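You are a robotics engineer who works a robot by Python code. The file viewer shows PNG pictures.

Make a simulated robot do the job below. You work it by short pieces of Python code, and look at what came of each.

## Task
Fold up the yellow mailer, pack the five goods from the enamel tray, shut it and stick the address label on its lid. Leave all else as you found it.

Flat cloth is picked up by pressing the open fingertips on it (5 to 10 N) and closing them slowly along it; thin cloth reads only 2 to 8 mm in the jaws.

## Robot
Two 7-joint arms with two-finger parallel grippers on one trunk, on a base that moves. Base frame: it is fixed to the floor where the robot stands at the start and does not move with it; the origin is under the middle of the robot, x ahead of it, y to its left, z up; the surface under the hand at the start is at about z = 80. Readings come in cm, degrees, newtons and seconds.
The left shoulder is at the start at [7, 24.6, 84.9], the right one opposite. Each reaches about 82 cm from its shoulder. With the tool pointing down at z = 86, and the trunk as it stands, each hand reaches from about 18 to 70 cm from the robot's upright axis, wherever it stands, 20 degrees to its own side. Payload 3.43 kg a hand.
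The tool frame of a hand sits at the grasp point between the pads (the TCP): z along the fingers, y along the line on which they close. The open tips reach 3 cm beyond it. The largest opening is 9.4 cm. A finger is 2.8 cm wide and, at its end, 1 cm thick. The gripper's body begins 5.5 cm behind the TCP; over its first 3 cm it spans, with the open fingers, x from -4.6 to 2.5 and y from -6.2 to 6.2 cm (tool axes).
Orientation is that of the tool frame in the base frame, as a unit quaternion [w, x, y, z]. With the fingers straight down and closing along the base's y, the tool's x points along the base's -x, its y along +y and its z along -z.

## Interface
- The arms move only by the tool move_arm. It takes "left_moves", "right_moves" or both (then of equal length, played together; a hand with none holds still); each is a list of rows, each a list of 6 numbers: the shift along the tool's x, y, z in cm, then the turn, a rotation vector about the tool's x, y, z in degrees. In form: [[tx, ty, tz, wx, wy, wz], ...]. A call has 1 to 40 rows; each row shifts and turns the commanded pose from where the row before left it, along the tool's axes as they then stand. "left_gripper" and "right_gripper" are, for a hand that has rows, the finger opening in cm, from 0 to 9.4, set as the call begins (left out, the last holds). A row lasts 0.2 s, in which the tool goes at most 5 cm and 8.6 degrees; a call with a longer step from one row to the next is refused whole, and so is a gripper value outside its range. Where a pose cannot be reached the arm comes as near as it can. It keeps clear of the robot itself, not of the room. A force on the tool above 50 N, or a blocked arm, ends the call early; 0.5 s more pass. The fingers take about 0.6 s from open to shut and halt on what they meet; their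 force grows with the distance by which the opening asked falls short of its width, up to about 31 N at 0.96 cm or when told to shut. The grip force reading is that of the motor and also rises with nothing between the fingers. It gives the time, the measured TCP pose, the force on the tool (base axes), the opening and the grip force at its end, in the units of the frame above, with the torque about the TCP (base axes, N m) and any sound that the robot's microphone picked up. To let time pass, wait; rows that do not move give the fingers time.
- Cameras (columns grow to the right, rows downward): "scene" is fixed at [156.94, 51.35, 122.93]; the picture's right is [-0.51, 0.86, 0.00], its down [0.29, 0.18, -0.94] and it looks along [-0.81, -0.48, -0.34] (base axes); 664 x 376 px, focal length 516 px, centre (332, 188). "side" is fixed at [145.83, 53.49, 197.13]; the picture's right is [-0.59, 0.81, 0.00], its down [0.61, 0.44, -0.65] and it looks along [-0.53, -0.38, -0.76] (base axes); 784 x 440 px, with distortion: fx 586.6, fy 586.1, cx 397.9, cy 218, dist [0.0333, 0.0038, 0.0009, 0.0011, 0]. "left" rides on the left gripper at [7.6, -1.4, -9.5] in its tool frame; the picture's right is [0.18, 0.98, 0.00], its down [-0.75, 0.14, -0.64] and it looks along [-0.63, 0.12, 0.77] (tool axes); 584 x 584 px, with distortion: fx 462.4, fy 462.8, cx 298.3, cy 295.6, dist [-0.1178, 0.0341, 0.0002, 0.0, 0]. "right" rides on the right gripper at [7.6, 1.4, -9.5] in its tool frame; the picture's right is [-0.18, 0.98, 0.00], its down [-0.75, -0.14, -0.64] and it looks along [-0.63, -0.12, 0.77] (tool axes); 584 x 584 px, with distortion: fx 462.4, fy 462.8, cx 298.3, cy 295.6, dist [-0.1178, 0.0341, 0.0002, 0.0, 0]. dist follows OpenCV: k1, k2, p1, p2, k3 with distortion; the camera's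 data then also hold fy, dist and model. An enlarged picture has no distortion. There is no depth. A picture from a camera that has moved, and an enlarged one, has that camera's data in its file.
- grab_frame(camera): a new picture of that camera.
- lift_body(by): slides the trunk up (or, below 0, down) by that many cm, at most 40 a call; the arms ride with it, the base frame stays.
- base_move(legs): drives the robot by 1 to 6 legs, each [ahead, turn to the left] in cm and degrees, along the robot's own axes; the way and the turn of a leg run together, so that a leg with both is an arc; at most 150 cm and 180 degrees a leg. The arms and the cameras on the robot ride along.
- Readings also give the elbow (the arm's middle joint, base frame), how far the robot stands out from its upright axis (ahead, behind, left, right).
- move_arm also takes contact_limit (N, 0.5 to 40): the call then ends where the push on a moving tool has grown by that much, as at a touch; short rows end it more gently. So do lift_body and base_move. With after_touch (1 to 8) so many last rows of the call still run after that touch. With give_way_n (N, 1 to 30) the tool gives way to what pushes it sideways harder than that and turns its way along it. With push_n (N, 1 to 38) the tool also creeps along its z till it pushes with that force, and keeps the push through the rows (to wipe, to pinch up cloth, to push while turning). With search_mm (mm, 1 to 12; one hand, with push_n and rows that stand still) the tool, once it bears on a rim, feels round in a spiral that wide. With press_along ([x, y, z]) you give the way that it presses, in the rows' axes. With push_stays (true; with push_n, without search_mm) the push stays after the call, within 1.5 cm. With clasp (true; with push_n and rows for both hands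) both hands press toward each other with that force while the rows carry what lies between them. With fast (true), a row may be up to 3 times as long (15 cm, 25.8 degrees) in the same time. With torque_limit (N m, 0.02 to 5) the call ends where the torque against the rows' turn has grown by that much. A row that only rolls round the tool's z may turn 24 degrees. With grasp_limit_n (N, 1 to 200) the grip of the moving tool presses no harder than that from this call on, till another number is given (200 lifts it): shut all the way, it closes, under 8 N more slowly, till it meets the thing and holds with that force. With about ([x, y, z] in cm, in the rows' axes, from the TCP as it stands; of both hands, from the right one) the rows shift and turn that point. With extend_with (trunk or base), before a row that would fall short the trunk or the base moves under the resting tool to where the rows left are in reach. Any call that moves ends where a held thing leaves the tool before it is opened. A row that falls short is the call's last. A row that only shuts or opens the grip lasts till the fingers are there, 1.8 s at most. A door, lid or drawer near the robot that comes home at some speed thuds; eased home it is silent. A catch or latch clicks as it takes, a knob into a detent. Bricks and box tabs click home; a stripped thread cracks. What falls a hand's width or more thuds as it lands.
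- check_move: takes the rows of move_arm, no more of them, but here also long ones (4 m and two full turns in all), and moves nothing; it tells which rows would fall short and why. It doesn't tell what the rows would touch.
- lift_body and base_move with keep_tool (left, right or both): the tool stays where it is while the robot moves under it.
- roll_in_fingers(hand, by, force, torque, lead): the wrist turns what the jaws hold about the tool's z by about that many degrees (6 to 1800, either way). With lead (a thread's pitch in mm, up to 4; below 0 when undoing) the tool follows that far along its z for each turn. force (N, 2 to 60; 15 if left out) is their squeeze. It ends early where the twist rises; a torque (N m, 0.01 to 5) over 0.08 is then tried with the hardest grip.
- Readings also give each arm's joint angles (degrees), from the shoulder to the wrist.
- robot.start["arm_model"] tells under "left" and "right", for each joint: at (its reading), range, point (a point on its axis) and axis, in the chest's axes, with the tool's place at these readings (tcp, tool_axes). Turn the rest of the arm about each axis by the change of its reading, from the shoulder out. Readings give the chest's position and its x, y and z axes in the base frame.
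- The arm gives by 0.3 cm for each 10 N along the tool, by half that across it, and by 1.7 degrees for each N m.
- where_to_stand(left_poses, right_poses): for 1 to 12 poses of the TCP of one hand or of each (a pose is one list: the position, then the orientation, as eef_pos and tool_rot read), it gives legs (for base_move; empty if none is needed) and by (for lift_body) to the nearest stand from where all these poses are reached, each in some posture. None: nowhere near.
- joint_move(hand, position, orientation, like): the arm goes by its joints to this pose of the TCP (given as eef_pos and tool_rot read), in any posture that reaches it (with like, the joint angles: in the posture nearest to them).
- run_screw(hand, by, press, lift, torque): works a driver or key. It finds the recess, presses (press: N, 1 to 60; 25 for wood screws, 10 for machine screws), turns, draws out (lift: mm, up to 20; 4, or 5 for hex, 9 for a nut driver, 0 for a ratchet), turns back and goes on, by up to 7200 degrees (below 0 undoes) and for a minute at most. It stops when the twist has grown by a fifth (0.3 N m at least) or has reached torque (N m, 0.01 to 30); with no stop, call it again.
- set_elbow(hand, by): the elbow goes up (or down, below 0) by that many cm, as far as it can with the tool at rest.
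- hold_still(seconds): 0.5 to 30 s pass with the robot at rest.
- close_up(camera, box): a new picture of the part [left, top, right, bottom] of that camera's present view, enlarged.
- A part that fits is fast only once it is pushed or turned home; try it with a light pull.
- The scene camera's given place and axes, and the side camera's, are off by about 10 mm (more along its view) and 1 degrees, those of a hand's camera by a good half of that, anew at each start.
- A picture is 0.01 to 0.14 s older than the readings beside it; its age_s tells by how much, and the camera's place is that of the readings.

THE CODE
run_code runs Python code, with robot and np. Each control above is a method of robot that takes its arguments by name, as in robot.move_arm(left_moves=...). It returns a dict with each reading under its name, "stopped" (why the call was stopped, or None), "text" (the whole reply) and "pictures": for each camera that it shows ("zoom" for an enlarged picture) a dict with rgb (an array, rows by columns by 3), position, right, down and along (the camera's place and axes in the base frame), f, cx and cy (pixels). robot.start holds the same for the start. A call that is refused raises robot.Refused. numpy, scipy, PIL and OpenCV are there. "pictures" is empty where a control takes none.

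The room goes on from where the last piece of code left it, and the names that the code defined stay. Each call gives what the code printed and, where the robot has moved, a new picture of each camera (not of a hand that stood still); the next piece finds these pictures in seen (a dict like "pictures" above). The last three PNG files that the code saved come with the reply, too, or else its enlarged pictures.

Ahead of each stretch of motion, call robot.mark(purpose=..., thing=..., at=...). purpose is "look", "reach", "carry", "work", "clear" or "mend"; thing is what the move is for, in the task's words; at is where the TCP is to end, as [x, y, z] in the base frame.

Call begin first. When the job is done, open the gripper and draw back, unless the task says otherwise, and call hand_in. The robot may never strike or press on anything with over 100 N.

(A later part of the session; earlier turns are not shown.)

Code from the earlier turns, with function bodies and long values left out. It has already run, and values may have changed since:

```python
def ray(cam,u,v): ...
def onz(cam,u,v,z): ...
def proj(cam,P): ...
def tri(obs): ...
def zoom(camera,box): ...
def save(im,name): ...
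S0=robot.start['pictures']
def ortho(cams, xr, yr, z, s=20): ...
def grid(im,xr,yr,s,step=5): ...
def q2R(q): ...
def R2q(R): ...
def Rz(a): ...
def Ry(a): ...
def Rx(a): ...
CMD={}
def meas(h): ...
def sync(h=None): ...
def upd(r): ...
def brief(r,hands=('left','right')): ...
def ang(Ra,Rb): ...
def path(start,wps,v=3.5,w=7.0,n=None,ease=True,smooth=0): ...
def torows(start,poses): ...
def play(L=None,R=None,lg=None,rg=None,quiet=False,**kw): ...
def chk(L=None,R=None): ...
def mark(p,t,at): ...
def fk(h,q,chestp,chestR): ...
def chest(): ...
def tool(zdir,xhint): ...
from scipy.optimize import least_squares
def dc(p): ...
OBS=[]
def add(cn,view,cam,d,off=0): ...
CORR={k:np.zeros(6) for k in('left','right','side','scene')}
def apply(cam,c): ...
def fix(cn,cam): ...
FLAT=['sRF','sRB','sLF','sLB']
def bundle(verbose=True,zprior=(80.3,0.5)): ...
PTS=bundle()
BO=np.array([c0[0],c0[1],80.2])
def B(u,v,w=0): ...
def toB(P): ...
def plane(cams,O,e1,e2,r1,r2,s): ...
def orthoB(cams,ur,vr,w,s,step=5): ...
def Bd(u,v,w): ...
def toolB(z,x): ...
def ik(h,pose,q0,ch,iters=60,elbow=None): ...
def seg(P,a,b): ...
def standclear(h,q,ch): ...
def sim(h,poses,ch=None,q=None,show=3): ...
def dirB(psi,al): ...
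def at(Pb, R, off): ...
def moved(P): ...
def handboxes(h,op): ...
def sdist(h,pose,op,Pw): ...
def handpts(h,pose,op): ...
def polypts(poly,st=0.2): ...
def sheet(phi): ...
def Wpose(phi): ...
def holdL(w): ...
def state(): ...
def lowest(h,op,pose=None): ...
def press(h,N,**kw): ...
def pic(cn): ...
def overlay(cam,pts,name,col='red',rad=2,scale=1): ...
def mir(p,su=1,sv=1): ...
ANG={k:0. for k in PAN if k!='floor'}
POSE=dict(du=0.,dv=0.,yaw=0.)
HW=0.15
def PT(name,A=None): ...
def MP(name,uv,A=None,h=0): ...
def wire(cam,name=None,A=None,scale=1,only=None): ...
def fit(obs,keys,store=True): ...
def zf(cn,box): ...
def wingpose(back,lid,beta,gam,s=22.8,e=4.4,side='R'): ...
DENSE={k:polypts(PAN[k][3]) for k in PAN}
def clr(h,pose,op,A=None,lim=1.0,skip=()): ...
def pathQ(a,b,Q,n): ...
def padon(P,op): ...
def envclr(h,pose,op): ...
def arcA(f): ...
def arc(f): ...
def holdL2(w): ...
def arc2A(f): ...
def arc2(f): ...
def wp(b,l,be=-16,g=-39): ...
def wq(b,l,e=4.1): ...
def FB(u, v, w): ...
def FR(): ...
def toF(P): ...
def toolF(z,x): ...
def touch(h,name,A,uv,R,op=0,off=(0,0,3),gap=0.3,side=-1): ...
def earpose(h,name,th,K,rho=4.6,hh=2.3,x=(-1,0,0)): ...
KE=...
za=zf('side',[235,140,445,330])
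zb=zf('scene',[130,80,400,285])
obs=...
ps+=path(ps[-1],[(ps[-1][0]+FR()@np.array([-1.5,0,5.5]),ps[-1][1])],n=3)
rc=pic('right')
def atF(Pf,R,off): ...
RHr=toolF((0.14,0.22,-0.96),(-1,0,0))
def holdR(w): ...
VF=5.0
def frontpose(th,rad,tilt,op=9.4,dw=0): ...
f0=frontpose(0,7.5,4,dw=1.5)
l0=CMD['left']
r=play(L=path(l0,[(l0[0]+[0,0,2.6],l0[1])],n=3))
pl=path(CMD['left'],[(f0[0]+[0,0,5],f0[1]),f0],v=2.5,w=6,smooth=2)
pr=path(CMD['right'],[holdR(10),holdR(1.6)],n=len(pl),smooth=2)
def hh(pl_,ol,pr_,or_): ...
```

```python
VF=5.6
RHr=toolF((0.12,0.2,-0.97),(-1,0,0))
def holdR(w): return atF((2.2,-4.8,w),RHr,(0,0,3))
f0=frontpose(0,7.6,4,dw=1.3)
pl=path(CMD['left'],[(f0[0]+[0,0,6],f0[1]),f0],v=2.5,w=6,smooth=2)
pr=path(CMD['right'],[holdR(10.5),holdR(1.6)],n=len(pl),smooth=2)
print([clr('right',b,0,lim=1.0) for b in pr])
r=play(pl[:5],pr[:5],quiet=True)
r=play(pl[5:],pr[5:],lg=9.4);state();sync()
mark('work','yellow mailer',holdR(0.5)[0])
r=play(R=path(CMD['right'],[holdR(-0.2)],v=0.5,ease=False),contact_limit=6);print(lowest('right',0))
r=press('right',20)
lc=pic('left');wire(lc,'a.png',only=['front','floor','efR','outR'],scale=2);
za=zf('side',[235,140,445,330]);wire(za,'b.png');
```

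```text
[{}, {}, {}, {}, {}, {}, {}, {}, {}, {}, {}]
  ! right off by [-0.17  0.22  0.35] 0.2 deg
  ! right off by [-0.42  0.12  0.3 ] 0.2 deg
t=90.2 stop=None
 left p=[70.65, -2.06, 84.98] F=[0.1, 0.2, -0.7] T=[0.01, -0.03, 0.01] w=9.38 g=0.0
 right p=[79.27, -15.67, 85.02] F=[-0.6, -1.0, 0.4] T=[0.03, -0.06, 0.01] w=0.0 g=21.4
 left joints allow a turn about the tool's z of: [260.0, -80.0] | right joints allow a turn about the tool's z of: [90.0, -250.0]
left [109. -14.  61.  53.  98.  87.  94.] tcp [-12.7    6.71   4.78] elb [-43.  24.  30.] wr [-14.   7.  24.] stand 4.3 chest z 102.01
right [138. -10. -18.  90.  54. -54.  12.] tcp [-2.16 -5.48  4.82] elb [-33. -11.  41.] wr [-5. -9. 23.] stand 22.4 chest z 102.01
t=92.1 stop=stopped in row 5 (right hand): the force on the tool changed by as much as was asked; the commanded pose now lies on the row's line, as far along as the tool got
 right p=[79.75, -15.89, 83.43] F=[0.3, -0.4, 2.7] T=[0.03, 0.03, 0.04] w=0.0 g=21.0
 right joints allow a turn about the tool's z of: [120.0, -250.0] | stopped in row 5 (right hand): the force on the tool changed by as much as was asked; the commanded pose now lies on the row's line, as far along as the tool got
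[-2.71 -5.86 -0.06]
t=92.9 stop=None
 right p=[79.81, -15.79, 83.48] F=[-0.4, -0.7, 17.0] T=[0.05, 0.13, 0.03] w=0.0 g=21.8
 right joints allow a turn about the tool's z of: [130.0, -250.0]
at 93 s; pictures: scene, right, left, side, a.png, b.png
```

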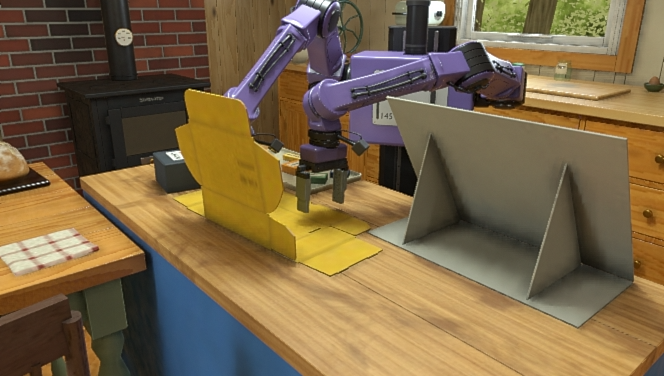

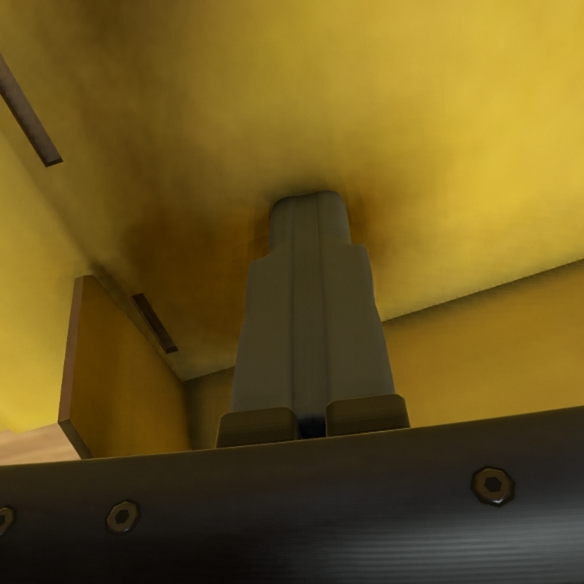

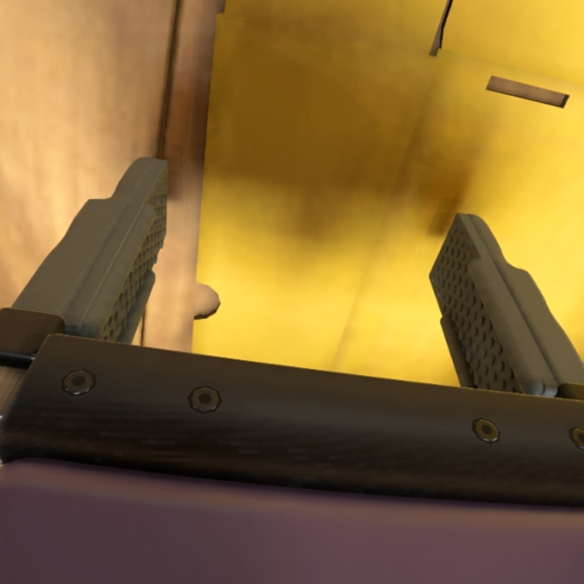

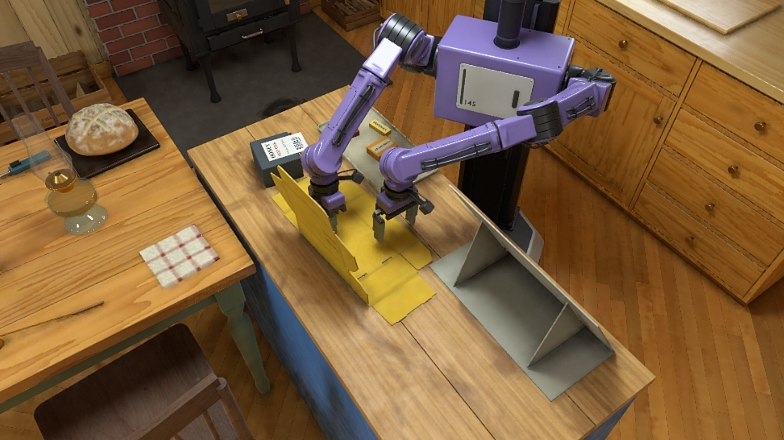

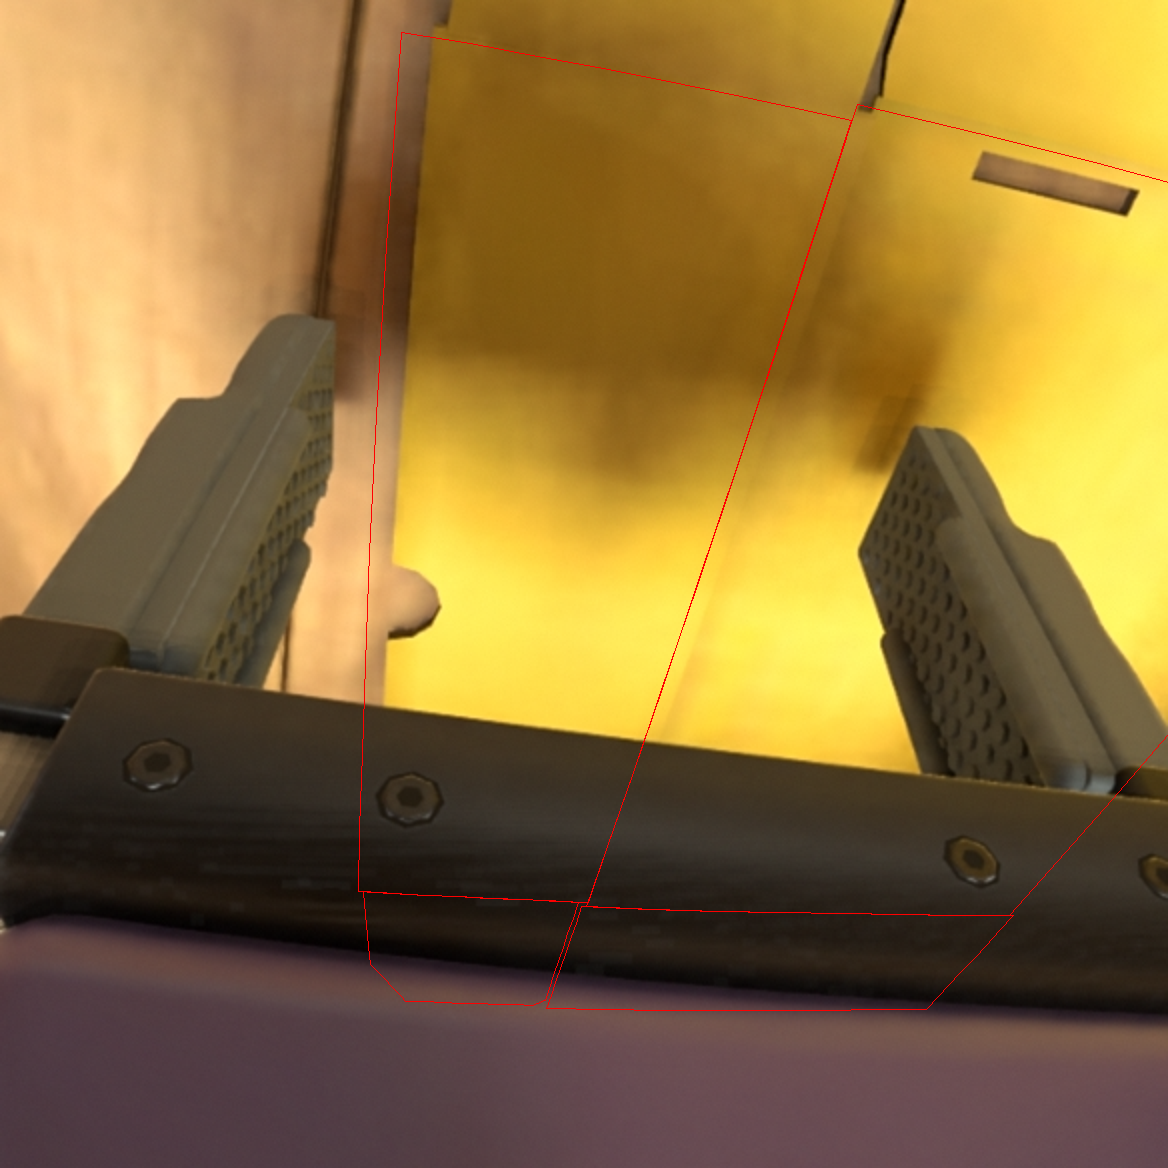

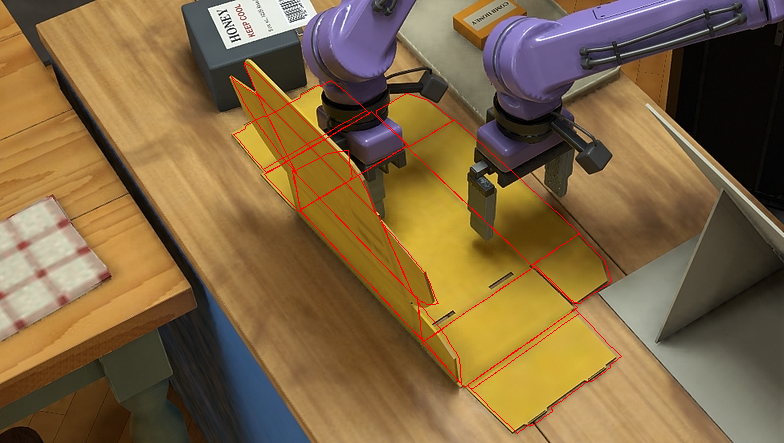

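```python
TIPOBS=[]  # (camera, nominal cam in tool frame, sx, y, u, v)
def camtool(cam,pose):
    p,R=pose;o={k:v for k,v in cam.items() if k!='rgb'}
    o['position']=R.T@(np.array(cam['position'])-p)
    for k in('right','down','along'):o[k]=R.T@np.array(cam[k])
    return o
cl=camtool(S0['left'],(np.array(robot.start['left_eef_pos']),q2R(robot.start['left_tool_rot'])))
cr=camtool(S0['right'],(np.array(robot.start['right_eef_pos']),q2R(robot.start['right_tool_rot'])))
print(cl['position'],cr['position'],cl['along'],cr['along'])
TIPOBS=[('left',cl,1,-4.69,167,160.5),('left',cl,1,4.69,459,213.5),('left',cl,-1,4.69,430,276),('left',cl,-1,-4.69,166,236),
        ('right',cr,1,-4.7,146.5,223.5),('right',cr,-1,-4.7,177,290),('right',cr,1,4.7,477,167),('right',cr,-1,4.7,472.5,247)]
def bundle2(zprior=(80.3,0.06)):
    names=sorted({o[3] for o in OBS});cams=list(CORR);views=sorted({o[1] for o in OBS if o[0] in('left','right')})
    P0=[tri([(fix(o[0],o[2]),o[4],o[5]) for o in OBS if o[3]==n])[0] for n in names]
    x0=np.concatenate([np.concatenate([CORR[c] for c in cams]),np.zeros(6*len(views)),np.ravel(P0),[1.3,3,0]])
    def res(x):
        C={c:x[6*i:6*i+6] for i,c in enumerate(cams)};V={v:x[24+6*i:30+6*i] for i,v in enumerate(views)}
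        P=dict(zip(names,x[24+6*len(views):-3].reshape(-1,3)));r=[];wx,tz,dy=x[-3:]
        for cn,cam,sx,y,u,v in TIPOBS: r+=list((proj(apply(cam,C[cn]),[sx*wx,y+np.sign(y)*dy,tz])[0]-[u,v])/1.5)
        for cn,vw,cam,k,u,v in OBS:
            r+=list((proj(apply(cam,C[cn]+V.get(vw,0)),P[k])[0]-[u,v])/1.3)
        for c in cams:
            s=0.55 if c in('left','right') else 1.0
            r+=list(C[c]/(s*np.array([.7,.7,1.,.7,.7,.7])))
        for v in views: r+=list(V[v]/np.array([.08,.08,.08,.12,.12,.12]))
        zm=np.mean([P[k][2] for k in FLAT]); r+=[(P[k][2]-zm)/0.04 for k in FLAT]+[(zm-zprior[0])/zprior[1],(tz-3)/0.08,dy/0.08]
        return np.array(r)
    s=least_squares(res,x0,loss='soft_l1',f_scale=2)
    print('tips',s.x[-3:],np.round(s.fun[:16]*1.5,1),'rms',np.sqrt(np.mean(s.fun[16:16+2*len(OBS)]**2))*1.3)
    return {c:s.x[6*i:6*i+6] for i,c in enumerate(cams)},dict(zip(names,s.x[24+6*len(views):-3].reshape(-1,3)))
C2,P2=bundle2()
for c in C2: print(c,CORR[c],C2[c])
for k in FLAT+['stFL','stFR','soap','aNL']: print(k,P2[k],P2[k]-PTS[k])
C3,P3=bundle2((80.3,1.0));print([P3[k] for k in FLAT])
```

```text
[ 7.62 -1.36 -9.53] [ 7.58  1.26 -9.64] [-0.63  0.12  0.77] [-0.63 -0.12  0.77]
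tips [1.34 2.97 0.06] [ 0.4  0.5 -0.1  0.3 -0.2  0.7 -0.5 -2.2  0.1 -1.4  0.5  0.8 -0.2  0.2  0.2  0.1] rms 0.6964443699606684
left [-0.14  0.36 -0.6   0.04  0.09 -0.38] [-0.51  0.33 -0.73  0.06  0.31 -0.34]
right [-0.39 -0.38  0.83 -0.09 -0.14  0.07] [-0.23 -0.42  0.89 -0.13 -0.22 -0.06]
side [ 0.18  0.02  0.24 -0.37 -0.23  0.16] [ 0.13  0.22 -0.17 -0.38 -0.19  0.05]
scene [-0.31  0.02  0.32  0.2   0.45  0.27] [-0.2   0.24 -0.02  0.21  0.42  0.19]
sRF [ 76.94 -20.42  80.3 ] [ 0.14  0.08 -0.19]
sRB [ 84.65 -21.56  80.3 ] [ 0.14  0.1  -0.2 ]
sLF [80.08  0.67 80.3 ] [ 0.14  0.16 -0.19]
sLB [87.81 -0.47 80.33] [ 0.19  0.18 -0.18]
stFL [70.    2.58 80.2 ] [ 0.08  0.14 -0.2 ]
stFR [ 66.77 -19.28  80.1 ] [ 0.1   0.07 -0.19]
soap [ 53.16 -14.93  81.97] [ 0.05  0.07 -0.2 ]
aNL [ 64.84 -35.18  87.56] [ 0.14  0.07 -0.18]
tips [1.34 2.96 0.06] [ 0.3  0.5 -0.1  0.3 -0.2  0.6 -0.5 -2.2  0.1 -1.4  0.5  0.8 -0.2  0.2  0.1  0.1] rms 0.6976886648647974
[array([ 76.92, -20.41,  80.36]), array([ 84.62, -21.55,  80.36]), array([80.05,  0.67, 80.36]), array([87.79, -0.47, 80.39])]
at 93 s; pictures: none, as the robot has not moved
```

```python
CORR.update(C2);PTS=P2;BO[2]=80.0
lc=pic('left');rc=pic('right');za=zf('side',[235,140,445,330])
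H=0.15
def fit(obs,keys,store=True):
    A={**ANG,**POSE,'dw':0.}
    def res(x):
        a={**A,**dict(zip(keys,x))}
        return np.concatenate([proj(o[0],MP(o[1],o[2],a,h=(o[4] if len(o)>4 else 0.15 if o[1]=='floor' else 0)))[0]-np.array(o[3])-.5 for o in obs]+[(x-[A[k] for k in keys])*0.01])
    s=least_squares(res,[A[k] for k in keys],loss='soft_l1',f_scale=3)
    o=dict(zip(keys,np.round(s.x,2)));print({k:float(v) for k,v in o.items()},'res',np.round(s.fun[:2*len(obs)]))
    if store:
        for k,v in o.items():
            if k in ANG: ANG[k]=float(v)
            elif k in POSE: POSE[k]=float(v)
    return o
obs=[(lc,'floor',(-3.89,10.62),(527.5,91.5)),(lc,'floor',(-7.5,11.1),(433,54)),(lc,'front',(-14.1,11.03),(217,13),H),(lc,'front',(-14.15,1.08),(197,283),H),(lc,'front',(-14.15,-1.08),(194,319),H),
 (rc,'floor',(3.89,-10.62),(155,323)),(za,'floor',(-3.89,10.62),(501,280)),(za,'floor',(3.89,10.62),(445,317))]
fit(obs,['du','dv','yaw','front'])
p,R=meas('left');print(toF(p+R@[0,-4.7,3]),toF(p+R@[0,4.7,3]))
```

```text
{'du': -2.77, 'dv': 0.24, 'yaw': -5.04, 'front': -1.37} res [ 1.  1.  1. -0. -0.  1. -0. -1.  1.  1. -0. -1.  3. -1.  1.  2.]
[-15.01   5.65   1.82] [-5.63  5.53  2.52]
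at 93 s; pictures: 185_zoom.png
```

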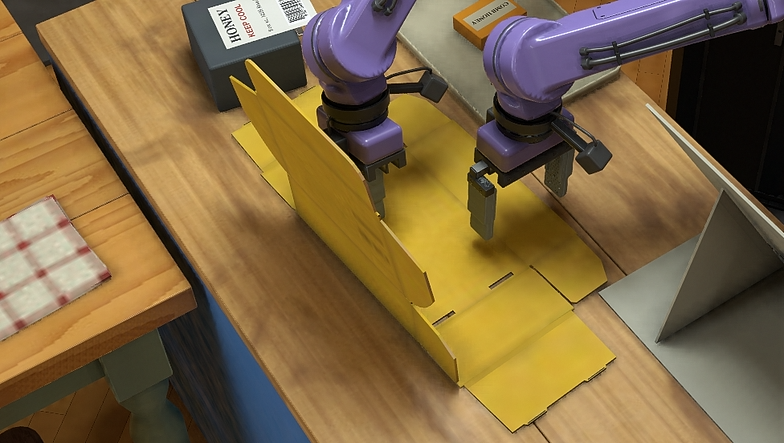

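```python
ANG['front']=0
sync('left')
mark('work','yellow mailer',frontpose(0,6.8,4)[0])
r=play(L=path(CMD['left'],[frontpose(0,7.4,4,dw=-0.6)],v=0.4,ease=False),contact_limit=4)
def padL(op=9.4):
    p,R=meas('left');return toF(p+R@[0,-op/2,3])
print(padL())
c=CMD['left'];U=FR()[:,0]
r=play(L=[(c[0]+[0,0,0.1],c[1])]+[(c[0]+[0,0,0.1]+U*d,c[1]) for d in np.arange(0.2,1.3,0.2)],contact_limit=4);print(padL(),FR().T@r['left_ft_force'])
lc=pic('left');wire(lc,'a.png',only=['front','floor'],scale=2);
```

```text
t=94.7 stop=stopped in row 6 (left hand): the force on the tool changed by as much as was asked; the commanded pose now lies on the row's line, as far along as the tool got
 left p=[70.6, -1.99, 83.39] F=[0.2, -0.1, -0.6] T=[0.01, 0.03, -0.01] w=9.38 g=0.1
 left joints allow a turn about the tool's z of: [260.0, -80.0] | stopped in row 6 (left hand): the force on the tool changed by as much as was asked; the commanded pose now lies on the row's line, as far along as the tool got
[-14.99   5.67   0.05]
t=96.9 stop=stopped in row 7 (left hand): the force on the tool changed by as much as was asked; the commanded pose now lies on the row's line, as far along as the tool got
 left p=[71.47, -2.3, 83.67] F=[-0.2, -1.2, 0.0] T=[0.01, 0.0, 0.01] w=9.34 g=0.2
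 left joints allow a turn about the tool's z of: [260.0, -80.0] | stopped in row 7 (left hand): the force on the tool changed by as much as was asked; the commanded pose now lies on the row's line, as far along as the tool got
[-14.08   5.56   0.35] [ 0.09 -1.21  0.  ]
at 97 s; pictures: scene, left, side, a.png
```

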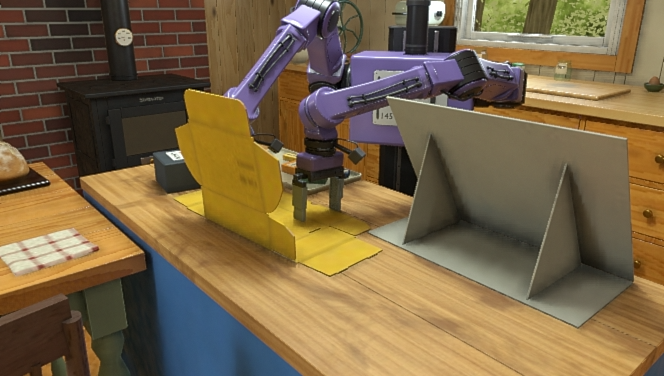

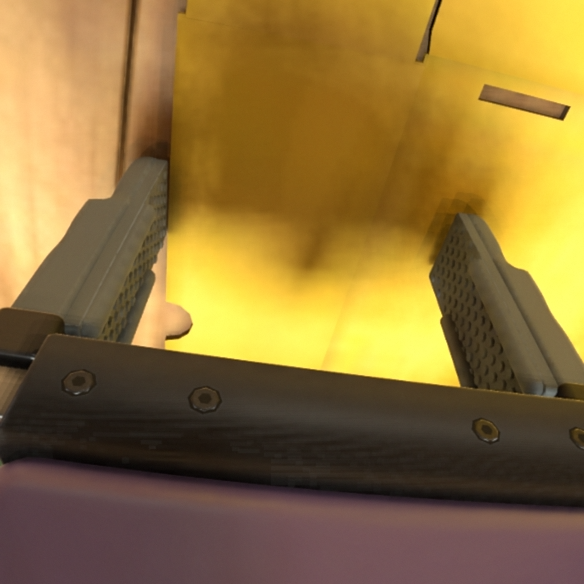

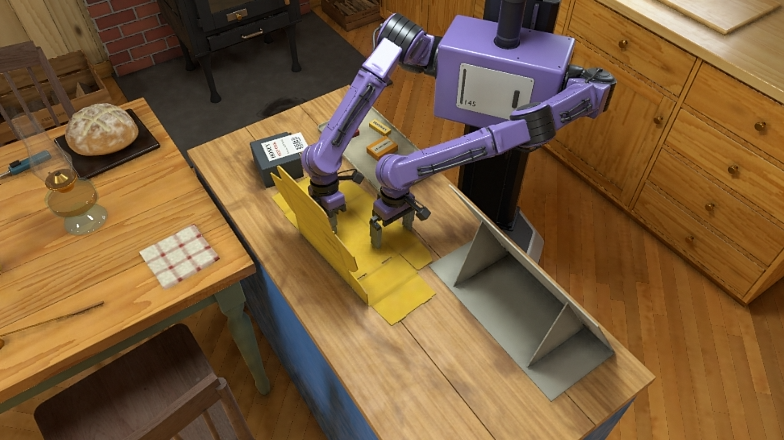

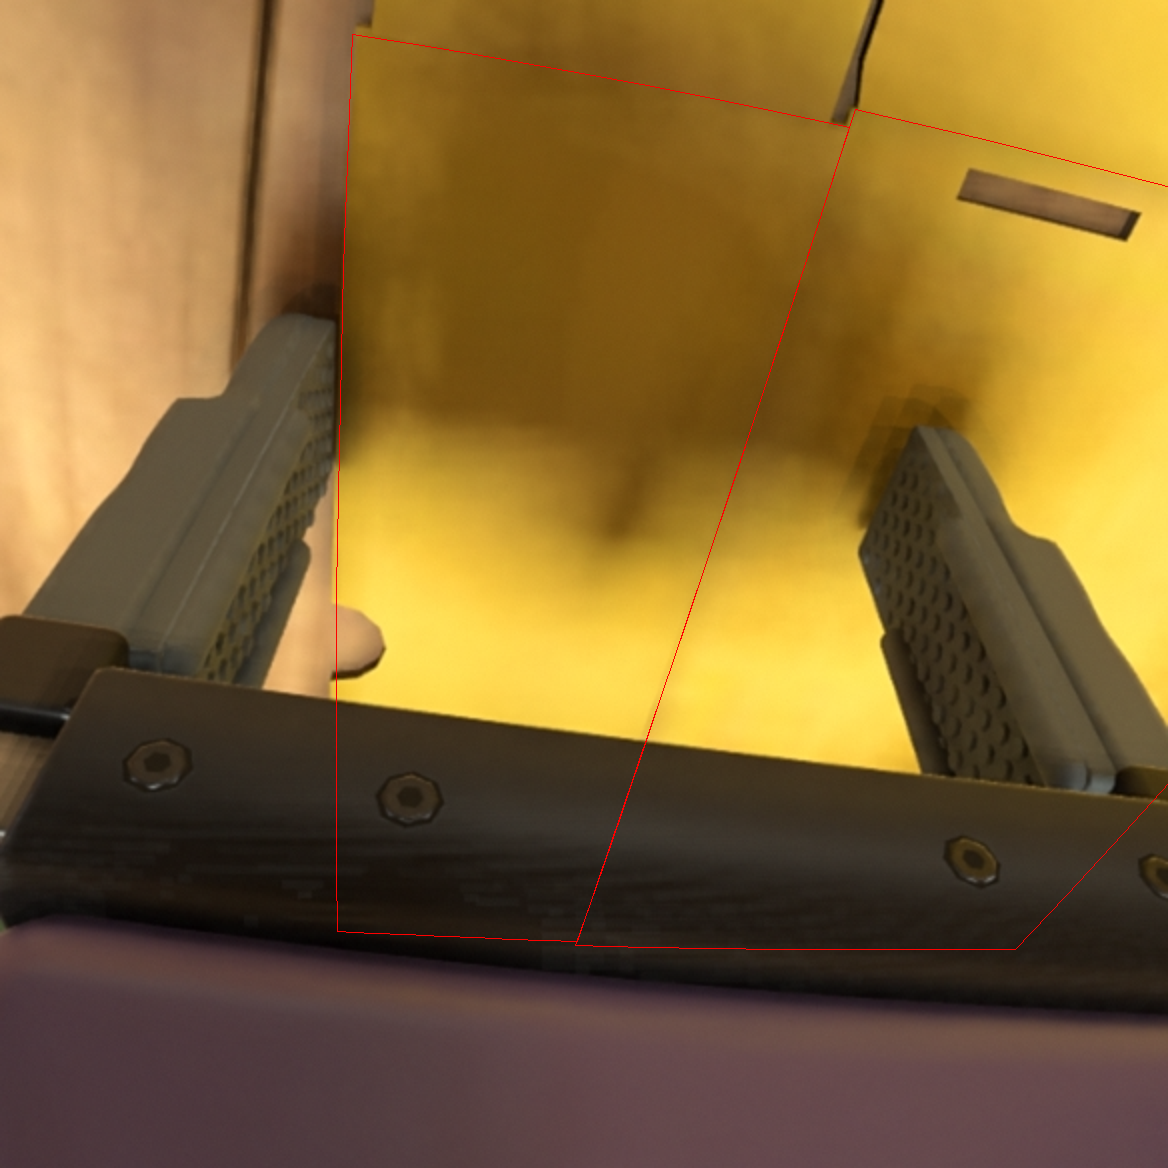

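```python
c=CMD['left'];Z=np.array([0,0,1.])
def off(c,du=0,dv=0,dw=0): return (c[0]+FR()@np.array([du,dv,dw],float),c[1])
ps=[off(c,-0.25,0,-0.1),off(c,-0.25,0,-0.33),off(c,-0.1,0,-0.35),off(c,0.1,0,-0.35),off(c,0.2,0,-0.35)]+[off(c,0.2,0,-0.35)]*3
r=play(L=ps);print(padL(),FR().T@r['left_ft_force'],FR().T@r['right_ft_force'])
```

```text
t=98.5 stop=None
 left p=[71.55, -2.26, 83.35] F=[-4.4, 1.9, 0.6] T=[0.09, 0.24, -0.07] w=9.39 g=1.8
 left joints allow a turn about the tool's z of: [260.0, -80.0]
[-14.03   5.62   0.06] [-4.72  0.82  0.6 ] [ 1.01  1.37 18.6 ]
at 99 s; pictures: scene, side
```

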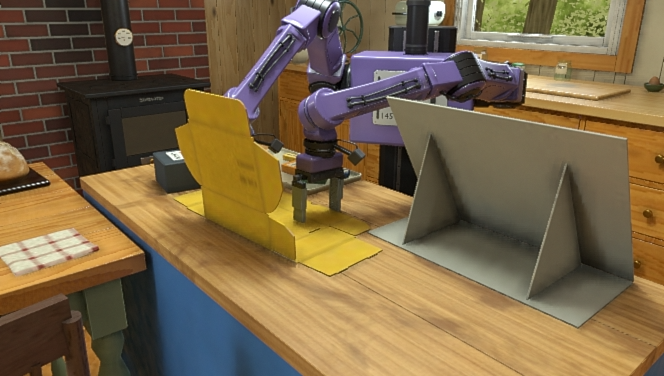

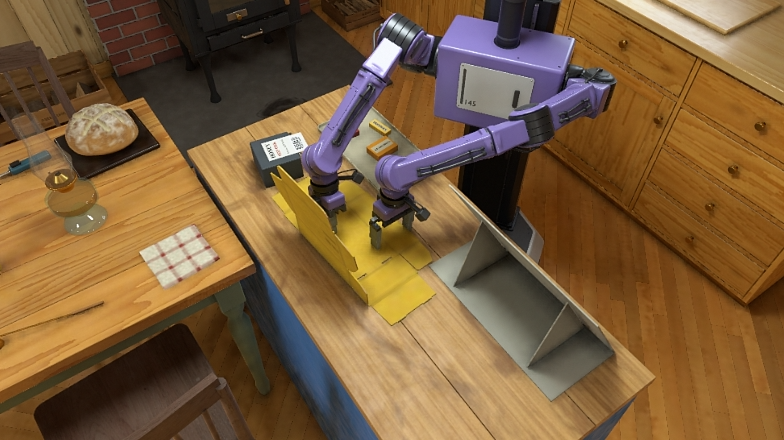

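```python
def fpose(th,rad,tilt,zc=2.75,op=9.4):
    t=np.radians(tilt);a=np.radians(th);R=toolF((np.sin(t),0,-np.cos(t)),(0,1,0))
    return atF((-7.3-rad*np.cos(a),VF,HW+0.1+rad*np.sin(a)),R,(0,-op/2,zc))
print(toF(fpose(0,6.55,4)[0]),toF(CMD['left'][0]))
ps=[fpose(a,6.52,t) for a,t in ((2,4),(5,6),(9,9),(14,13),(19,17),(24,21),(29,25),(34,28),(38,30))]
mark('work','yellow mailer',ps[-1][0])
r=play(L=ps+[ps[-1]]*3);print(padL(),FR().T@r['left_ft_force'],FR().T@r['right_ft_force'])
ANG['front']=38
lc=pic('left');wire(lc,'a.png',only=['front','floor']);za=zf('side',[290,180,450,330]);wire(za,'b.png');
```

```text
[-9.35  5.6   3.32] [-9.4   5.54  3.32]
t=101.7 stop=None
 left p=[71.49, -2.07, 88.92] F=[1.3, 0.0, -1.1] T=[-0.01, 0.01, 0.01] w=9.35 g=0.0
 left joints allow a turn about the tool's z of: [300.0, -40.0]
[-12.2    5.74   3.97] [ 1.26  0.3  -1.1 ] [ 1.57 -0.55 20.2 ]
at 102 s; pictures: scene, left, side, a.png, b.png
```

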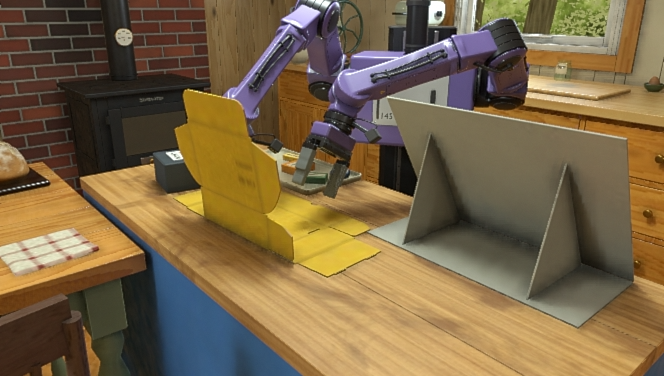

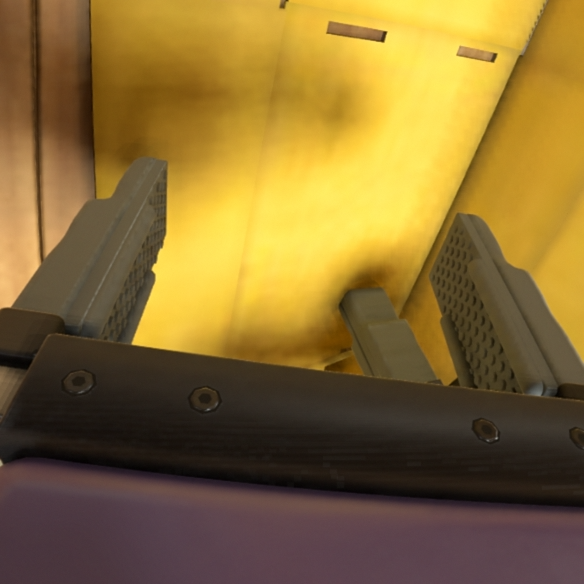

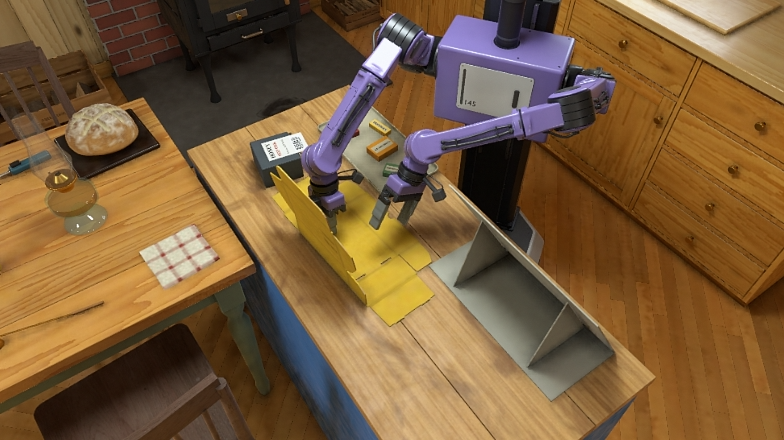

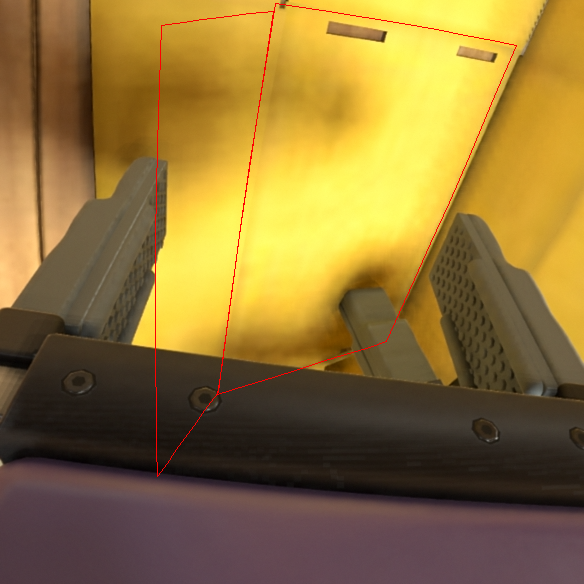

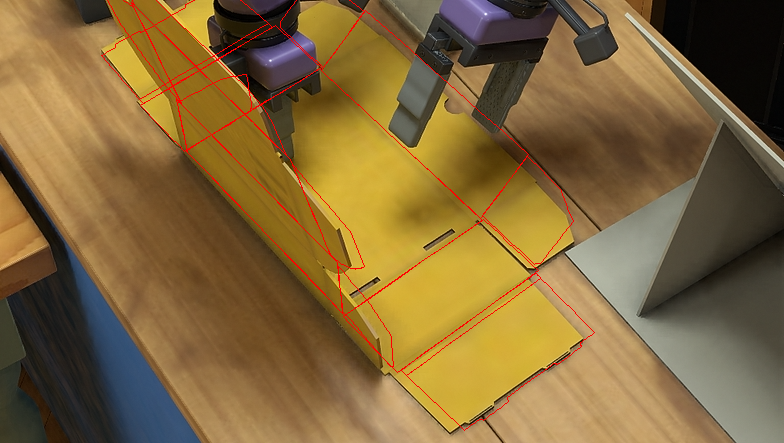

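```python
ANG['front']=0
obs=[(lc,'floor',(-3.89,10.62),(356,31.5)),(lc,'floor',(3.89,10.62),(477,53)),(za,'floor',(-3.89,10.62),(438,239)),(za,'floor',(3.89,10.62),(365,287)),(za,'inL',(-6.8,25.55),(584,338)),(za,'inL',(6.8,25.55),(450,432)),(za,'floor',(-7.5,-11.1),(316,64))]
fit(obs,['du','dv','yaw'])
VF=2.9
RHr=toolF((0.12,0.47,-0.87),(-1,0,0))
def holdR(w): return atF((2.4,2.0,w),RHr,(0,0,3))
for a,t,rad in ((0,4,6.6),(20,17,6.6),(40,30,6.5),(70,35,5.6),(100,35,5.3),(132,35,5.3)):
    P=fpose(a,rad,t);print(a,hh(P,9.4,holdR(0.8),0),hh(P,3,holdR(0.8),0),clr('right',holdR(0.8),0,{**ANG,**POSE,'front':a},2.5,skip=['floor']))
```

```text
{'du': -2.47, 'dv': 0.06, 'yaw': -6.29} res [ 2.  4.  1.  4.  2. -1.  0.  1.  2. -0.  3.  2.  5.  4.]
0 ('cam', -1.1) ('cam', -1.1) {'back': ('body', 1.36), 'lid': ('body', 1.36), 'ebR': ('body', 2.44), 'wingR': ('body', 2.18)}
20 ('cam', -0.7) ('cam', -0.7) {'back': ('body', 1.36), 'lid': ('body', 1.36), 'ebR': ('body', 2.44), 'wingR': ('body', 2.18)}
40 ('cam', 0.7) ('cam', 0.7) {'back': ('body', 1.36), 'lid': ('body', 1.36), 'ebR': ('body', 2.44), 'wingR': ('body', 2.18)}
70 ('body', -0.7) ('cam', 0.6) {'back': ('body', 1.36), 'lid': ('body', 1.36), 'ebR': ('body', 2.44), 'wingR': ('body', 2.18)}
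100 ('body', -1.4) ('body', -0.2) {'back': ('body', 1.36), 'lid': ('body', 1.36), 'ebR': ('body', 2.44), 'wingR': ('body', 2.18)}
132 ('body', -1.3) ('body', -1.5) {'front': ('body', 1.6), 'back': ('body', 1.36), 'lid': ('body', 1.36), 'ebR': ('body', 2.44), 'wingR': ('body', 2.18)}
at 102 s; pictures: none, as the robot has not moved
```

```python
VF=5.6
WK=[(0,4,6.6,9.4),(20,17,6.6,9.4),(40,30,6.5,9.4),(70,35,5.6,9.4),(100,35,5.3,9.4),(132,35,5.3,9.4)]
WP=[handpts('left',fpose(a,rad,t,op=op),op)[0] for a,t,rad,op in WK]
PP=np.vstack([MP(k,DENSE[k]) for k in('back','lid','ebR','wingR')]+[MP('front',DENSE['front'],{**ANG,**POSE,'front':a}) for a in(100,110,120,135)])
best=[]
for vh in (1.0,2.0):
  for uh in(1.8,2.4):
    for lean in(28,34,40):
        for fw in (0,0.1):
            for roll in(0,15,30):
                l=np.radians(lean);R=toolF((fw,np.sin(l),-np.cos(l)),(-np.cos(np.radians(roll)),-np.sin(np.radians(roll)),0));P=atF((uh,vh,0.9),R,(0,0,3))
                a=min(min(sdist('right',P,0,W).values()) for W in WP);b=min(sdist('right',P,0,PP).values())
                best.append((round(min(a,b+0.8),1),round(a,1),round(b,1),vh,uh,lean,fw,roll,envclr('right',P,0)))
for b in sorted(best,reverse=True)[:6]:print(b)
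print()
for b in sorted([b for b in best if b[3]==2],reverse=True)[:4]:print(b)
```

```text
(1.7, 1.8, 0.9, 2.0, 1.8, 34, 0, 0, 'tab 0.4(fm0) disp 16.3(wrist)')
(1.7, 1.7, 1.2, 2.0, 2.4, 34, 0.1, 0, 'tab 0.3(fm0) disp 16.2(wrist)')
(1.6, 2.8, 0.8, 2.0, 1.8, 40, 0, 0, 'tab 0.4(fm0) disp 13.9(wrist)')
(1.5, 1.5, 0.9, 2.0, 1.8, 34, 0.1, 0, 'tab 0.3(fm0) disp 16.1(wrist)')
(1.5, 1.5, 0.9, 1.0, 1.8, 28, 0, 0, 'tab 0.5(fm0) disp 16.8(body2)')
(1.4, 2.6, 0.6, 2.0, 2.4, 40, 0.1, 0, 'tab 0.3(fm0) disp 13.8(wrist)')

(1.7, 1.8, 0.9, 2.0, 1.8, 34, 0, 0, 'tab 0.4(fm0) disp 16.3(wrist)')
(1.7, 1.7, 1.2, 2.0, 2.4, 34, 0.1, 0, 'tab 0.3(fm0) disp 16.2(wrist)')
(1.6, 2.8, 0.8, 2.0, 1.8, 40, 0, 0, 'tab 0.4(fm0) disp 13.9(wrist)')
(1.5, 1.5, 0.9, 2.0, 1.8, 34, 0.1, 0, 'tab 0.3(fm0) disp 16.1(wrist)')
at 102 s; pictures: none, as the robot has not moved
```

```python
l=np.radians(35);RHr=toolF((0.06,np.sin(l),-np.cos(l)),(-1,0,0))
def holdR(w): return atF((2.2,2.0,w),RHr,(0,0,3))
mark('mend','yellow mailer',holdR(0.8)[0])
sync('left')
c=CMD['right'];f0=frontpose(0,7.5,4,dw=1.0)
pl=path(CMD['left'],[frontpose(0,7.9,12,dw=2.8),f0],n=10,smooth=1)
r=play(L=pl[:3],R=path(c,[off(c,0,0,2.4)],n=3),quiet=True);sync('right')
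pr=path(CMD['right'],[holdR(2.0)],n=7)
print([hh(a,9.4,b,0) for a,b in zip(pl[3:],pr)])
r=play(L=pl[3:],R=pr);sync()
r=play(R=path(CMD['right'],[holdR(0)],v=0.5,ease=False),contact_limit=6);print(lowest('right',0))
r=press('right',26)
lc=pic('left');wire(lc,'a.png',only=['front','floor'],scale=2);print(padL())
za=zf('side',[290,180,450,330]);wire(za,'b.png');
```

```text
! right off by [-0.09  0.08 -1.1 ] 0.4 deg
[('body2', 4.7), ('cam', 4.4), ('cam', 3.9), ('cam', 3.3), ('cam', 3.0), ('cam', 2.6), ('cam', 2.4)]
t=105.8 stop=None
 left p=[71.16, -2.34, 84.25] F=[0.6, -0.3, 0.3] T=[0.03, 0.03, 0.03] w=9.35 g=0.1
 right p=[82.0, -10.62, 84.51] F=[0.3, -0.6, -0.3] T=[-0.01, 0.01, -0.03] w=0.0 g=21.4
 left joints allow a turn about the tool's z of: [260.0, -80.0] | right joints allow a turn about the tool's z of: [170.0, -240.0]
t=107.5 stop=stopped in row 5 (right hand): the force on the tool changed by as much as was asked; the commanded pose now lies on the row's line, as far along as the tool got
 right p=[81.89, -10.55, 83.31] F=[1.0, 0.1, 1.8] T=[0.04, 0.02, 0.0] w=0.0 g=21.0
 right joints allow a turn about the tool's z of: [170.0, -240.0] | stopped in row 5 (right hand): the force on the tool changed by as much as was asked; the commanded pose now lies on the row's line, as far along as the tool got
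[-1.43  1.07  0.22]
t=108.4 stop=None
 right p=[81.8, -10.4, 83.07] F=[0.5, -1.0, 19.1] T=[0.19, -0.07, 0.02] w=0.0 g=21.7
 right joints allow a turn about the tool's z of: [180.0, -240.0]
[-14.83   5.43   0.95]
at 108 s; pictures: scene, right, left, side, a.png, b.png
```

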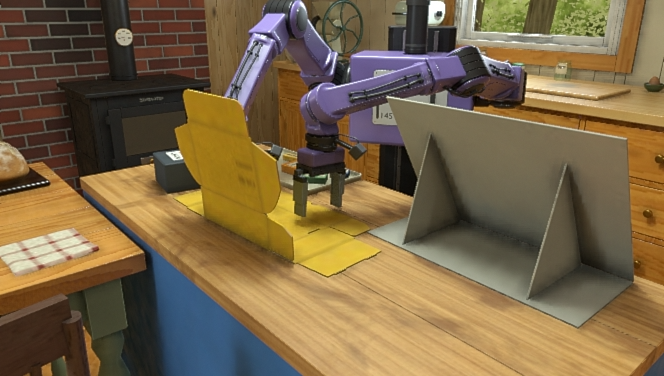

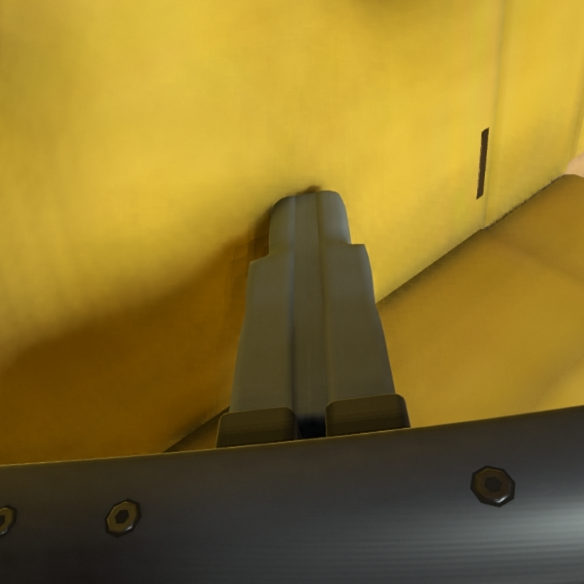

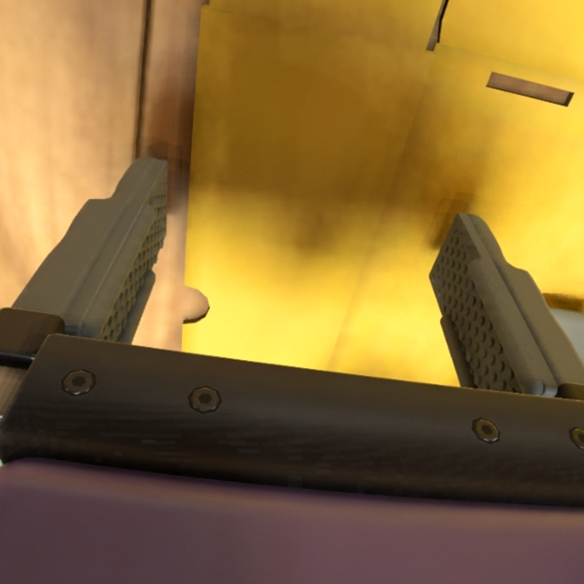

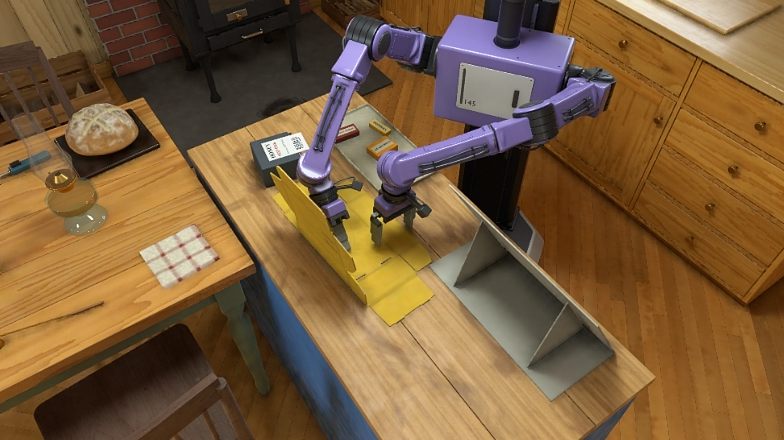

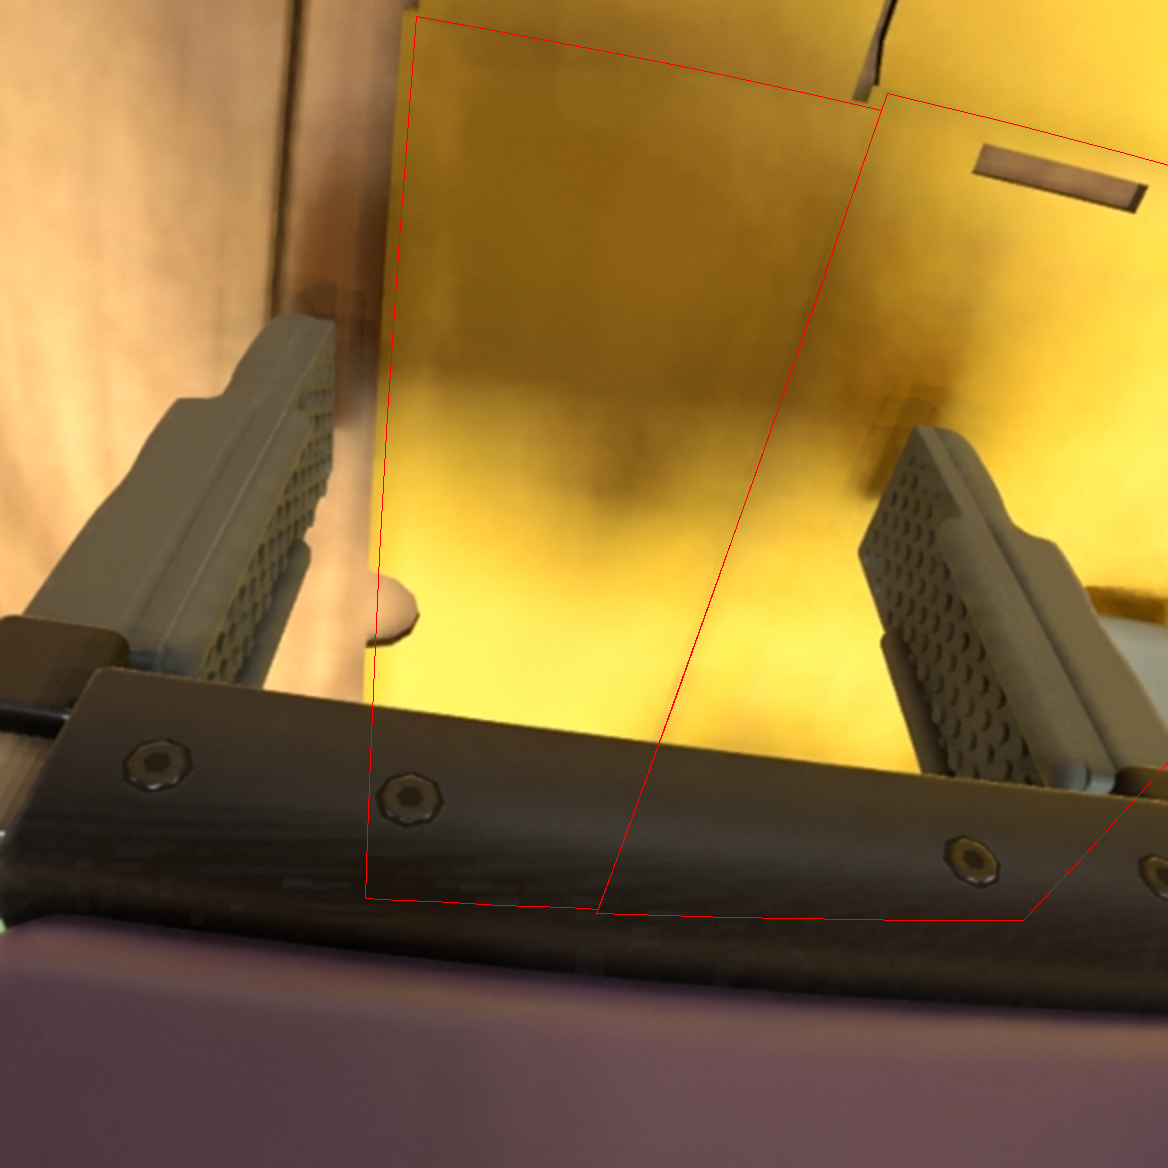

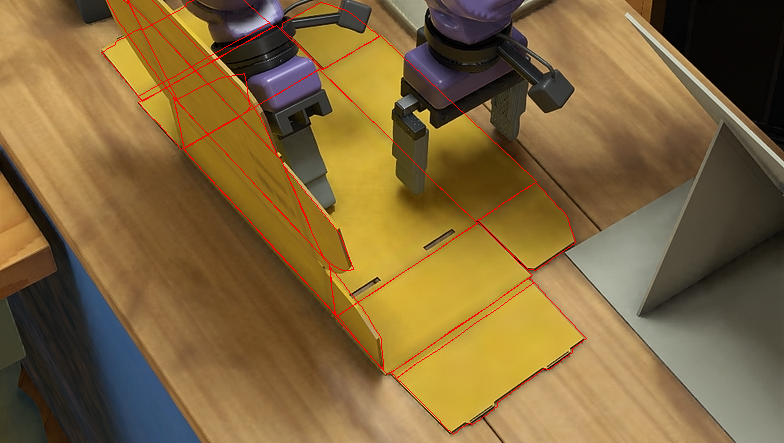

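```python
POSE['du']-=0.12
mark('work','yellow mailer',fpose(15,6.55,13)[0])
ps=[frontpose(0,7.35,4,dw=0.4),frontpose(0,7.25,4,dw=-0.08),frontpose(0,7.0,4,dw=-0.13),frontpose(0,6.75,4,dw=-0.13),frontpose(0,6.58,4,dw=-0.13)]
r=play(L=ps+[ps[-1]]*3);print(padL(),FR().T@r['left_ft_force'],FR().T@r['right_ft_force'])
F=FR().T@r['left_ft_force']
if F[0]<-2.5:
    ps=[fpose(a,6.52,t) for a,t in ((1.5,4),(3,4),(6,5),(9,7),(12,9),(15,11))]
    r=play(L=ps+[ps[-1]]*3);print(padL(),FR().T@r['left_ft_force'],FR().T@r['right_ft_force'])
    ANG['front']=15
lc=pic('left');wire(lc,'a.png',only=['front','floor'],scale=2);
zb=zf('scene',[290,170,400,250]);wire(zb,'b.png');
```

```text
! left off by [-0.23  0.09  0.29] 0.3 deg
t=110.0 stop=None
 left p=[71.77, -2.23, 83.63] F=[-2.0, 0.4, -0.3] T=[0.01, 0.07, 0.0] w=9.38 g=0.8
 left joints allow a turn about the tool's z of: [260.0, -80.0]
[-14.14   5.63   0.33] [-2.04 -0.12 -0.3 ] [ 2.46 -1.11 25.6 ]
at 110 s; pictures: scene, left, side, a.png, b.png
```

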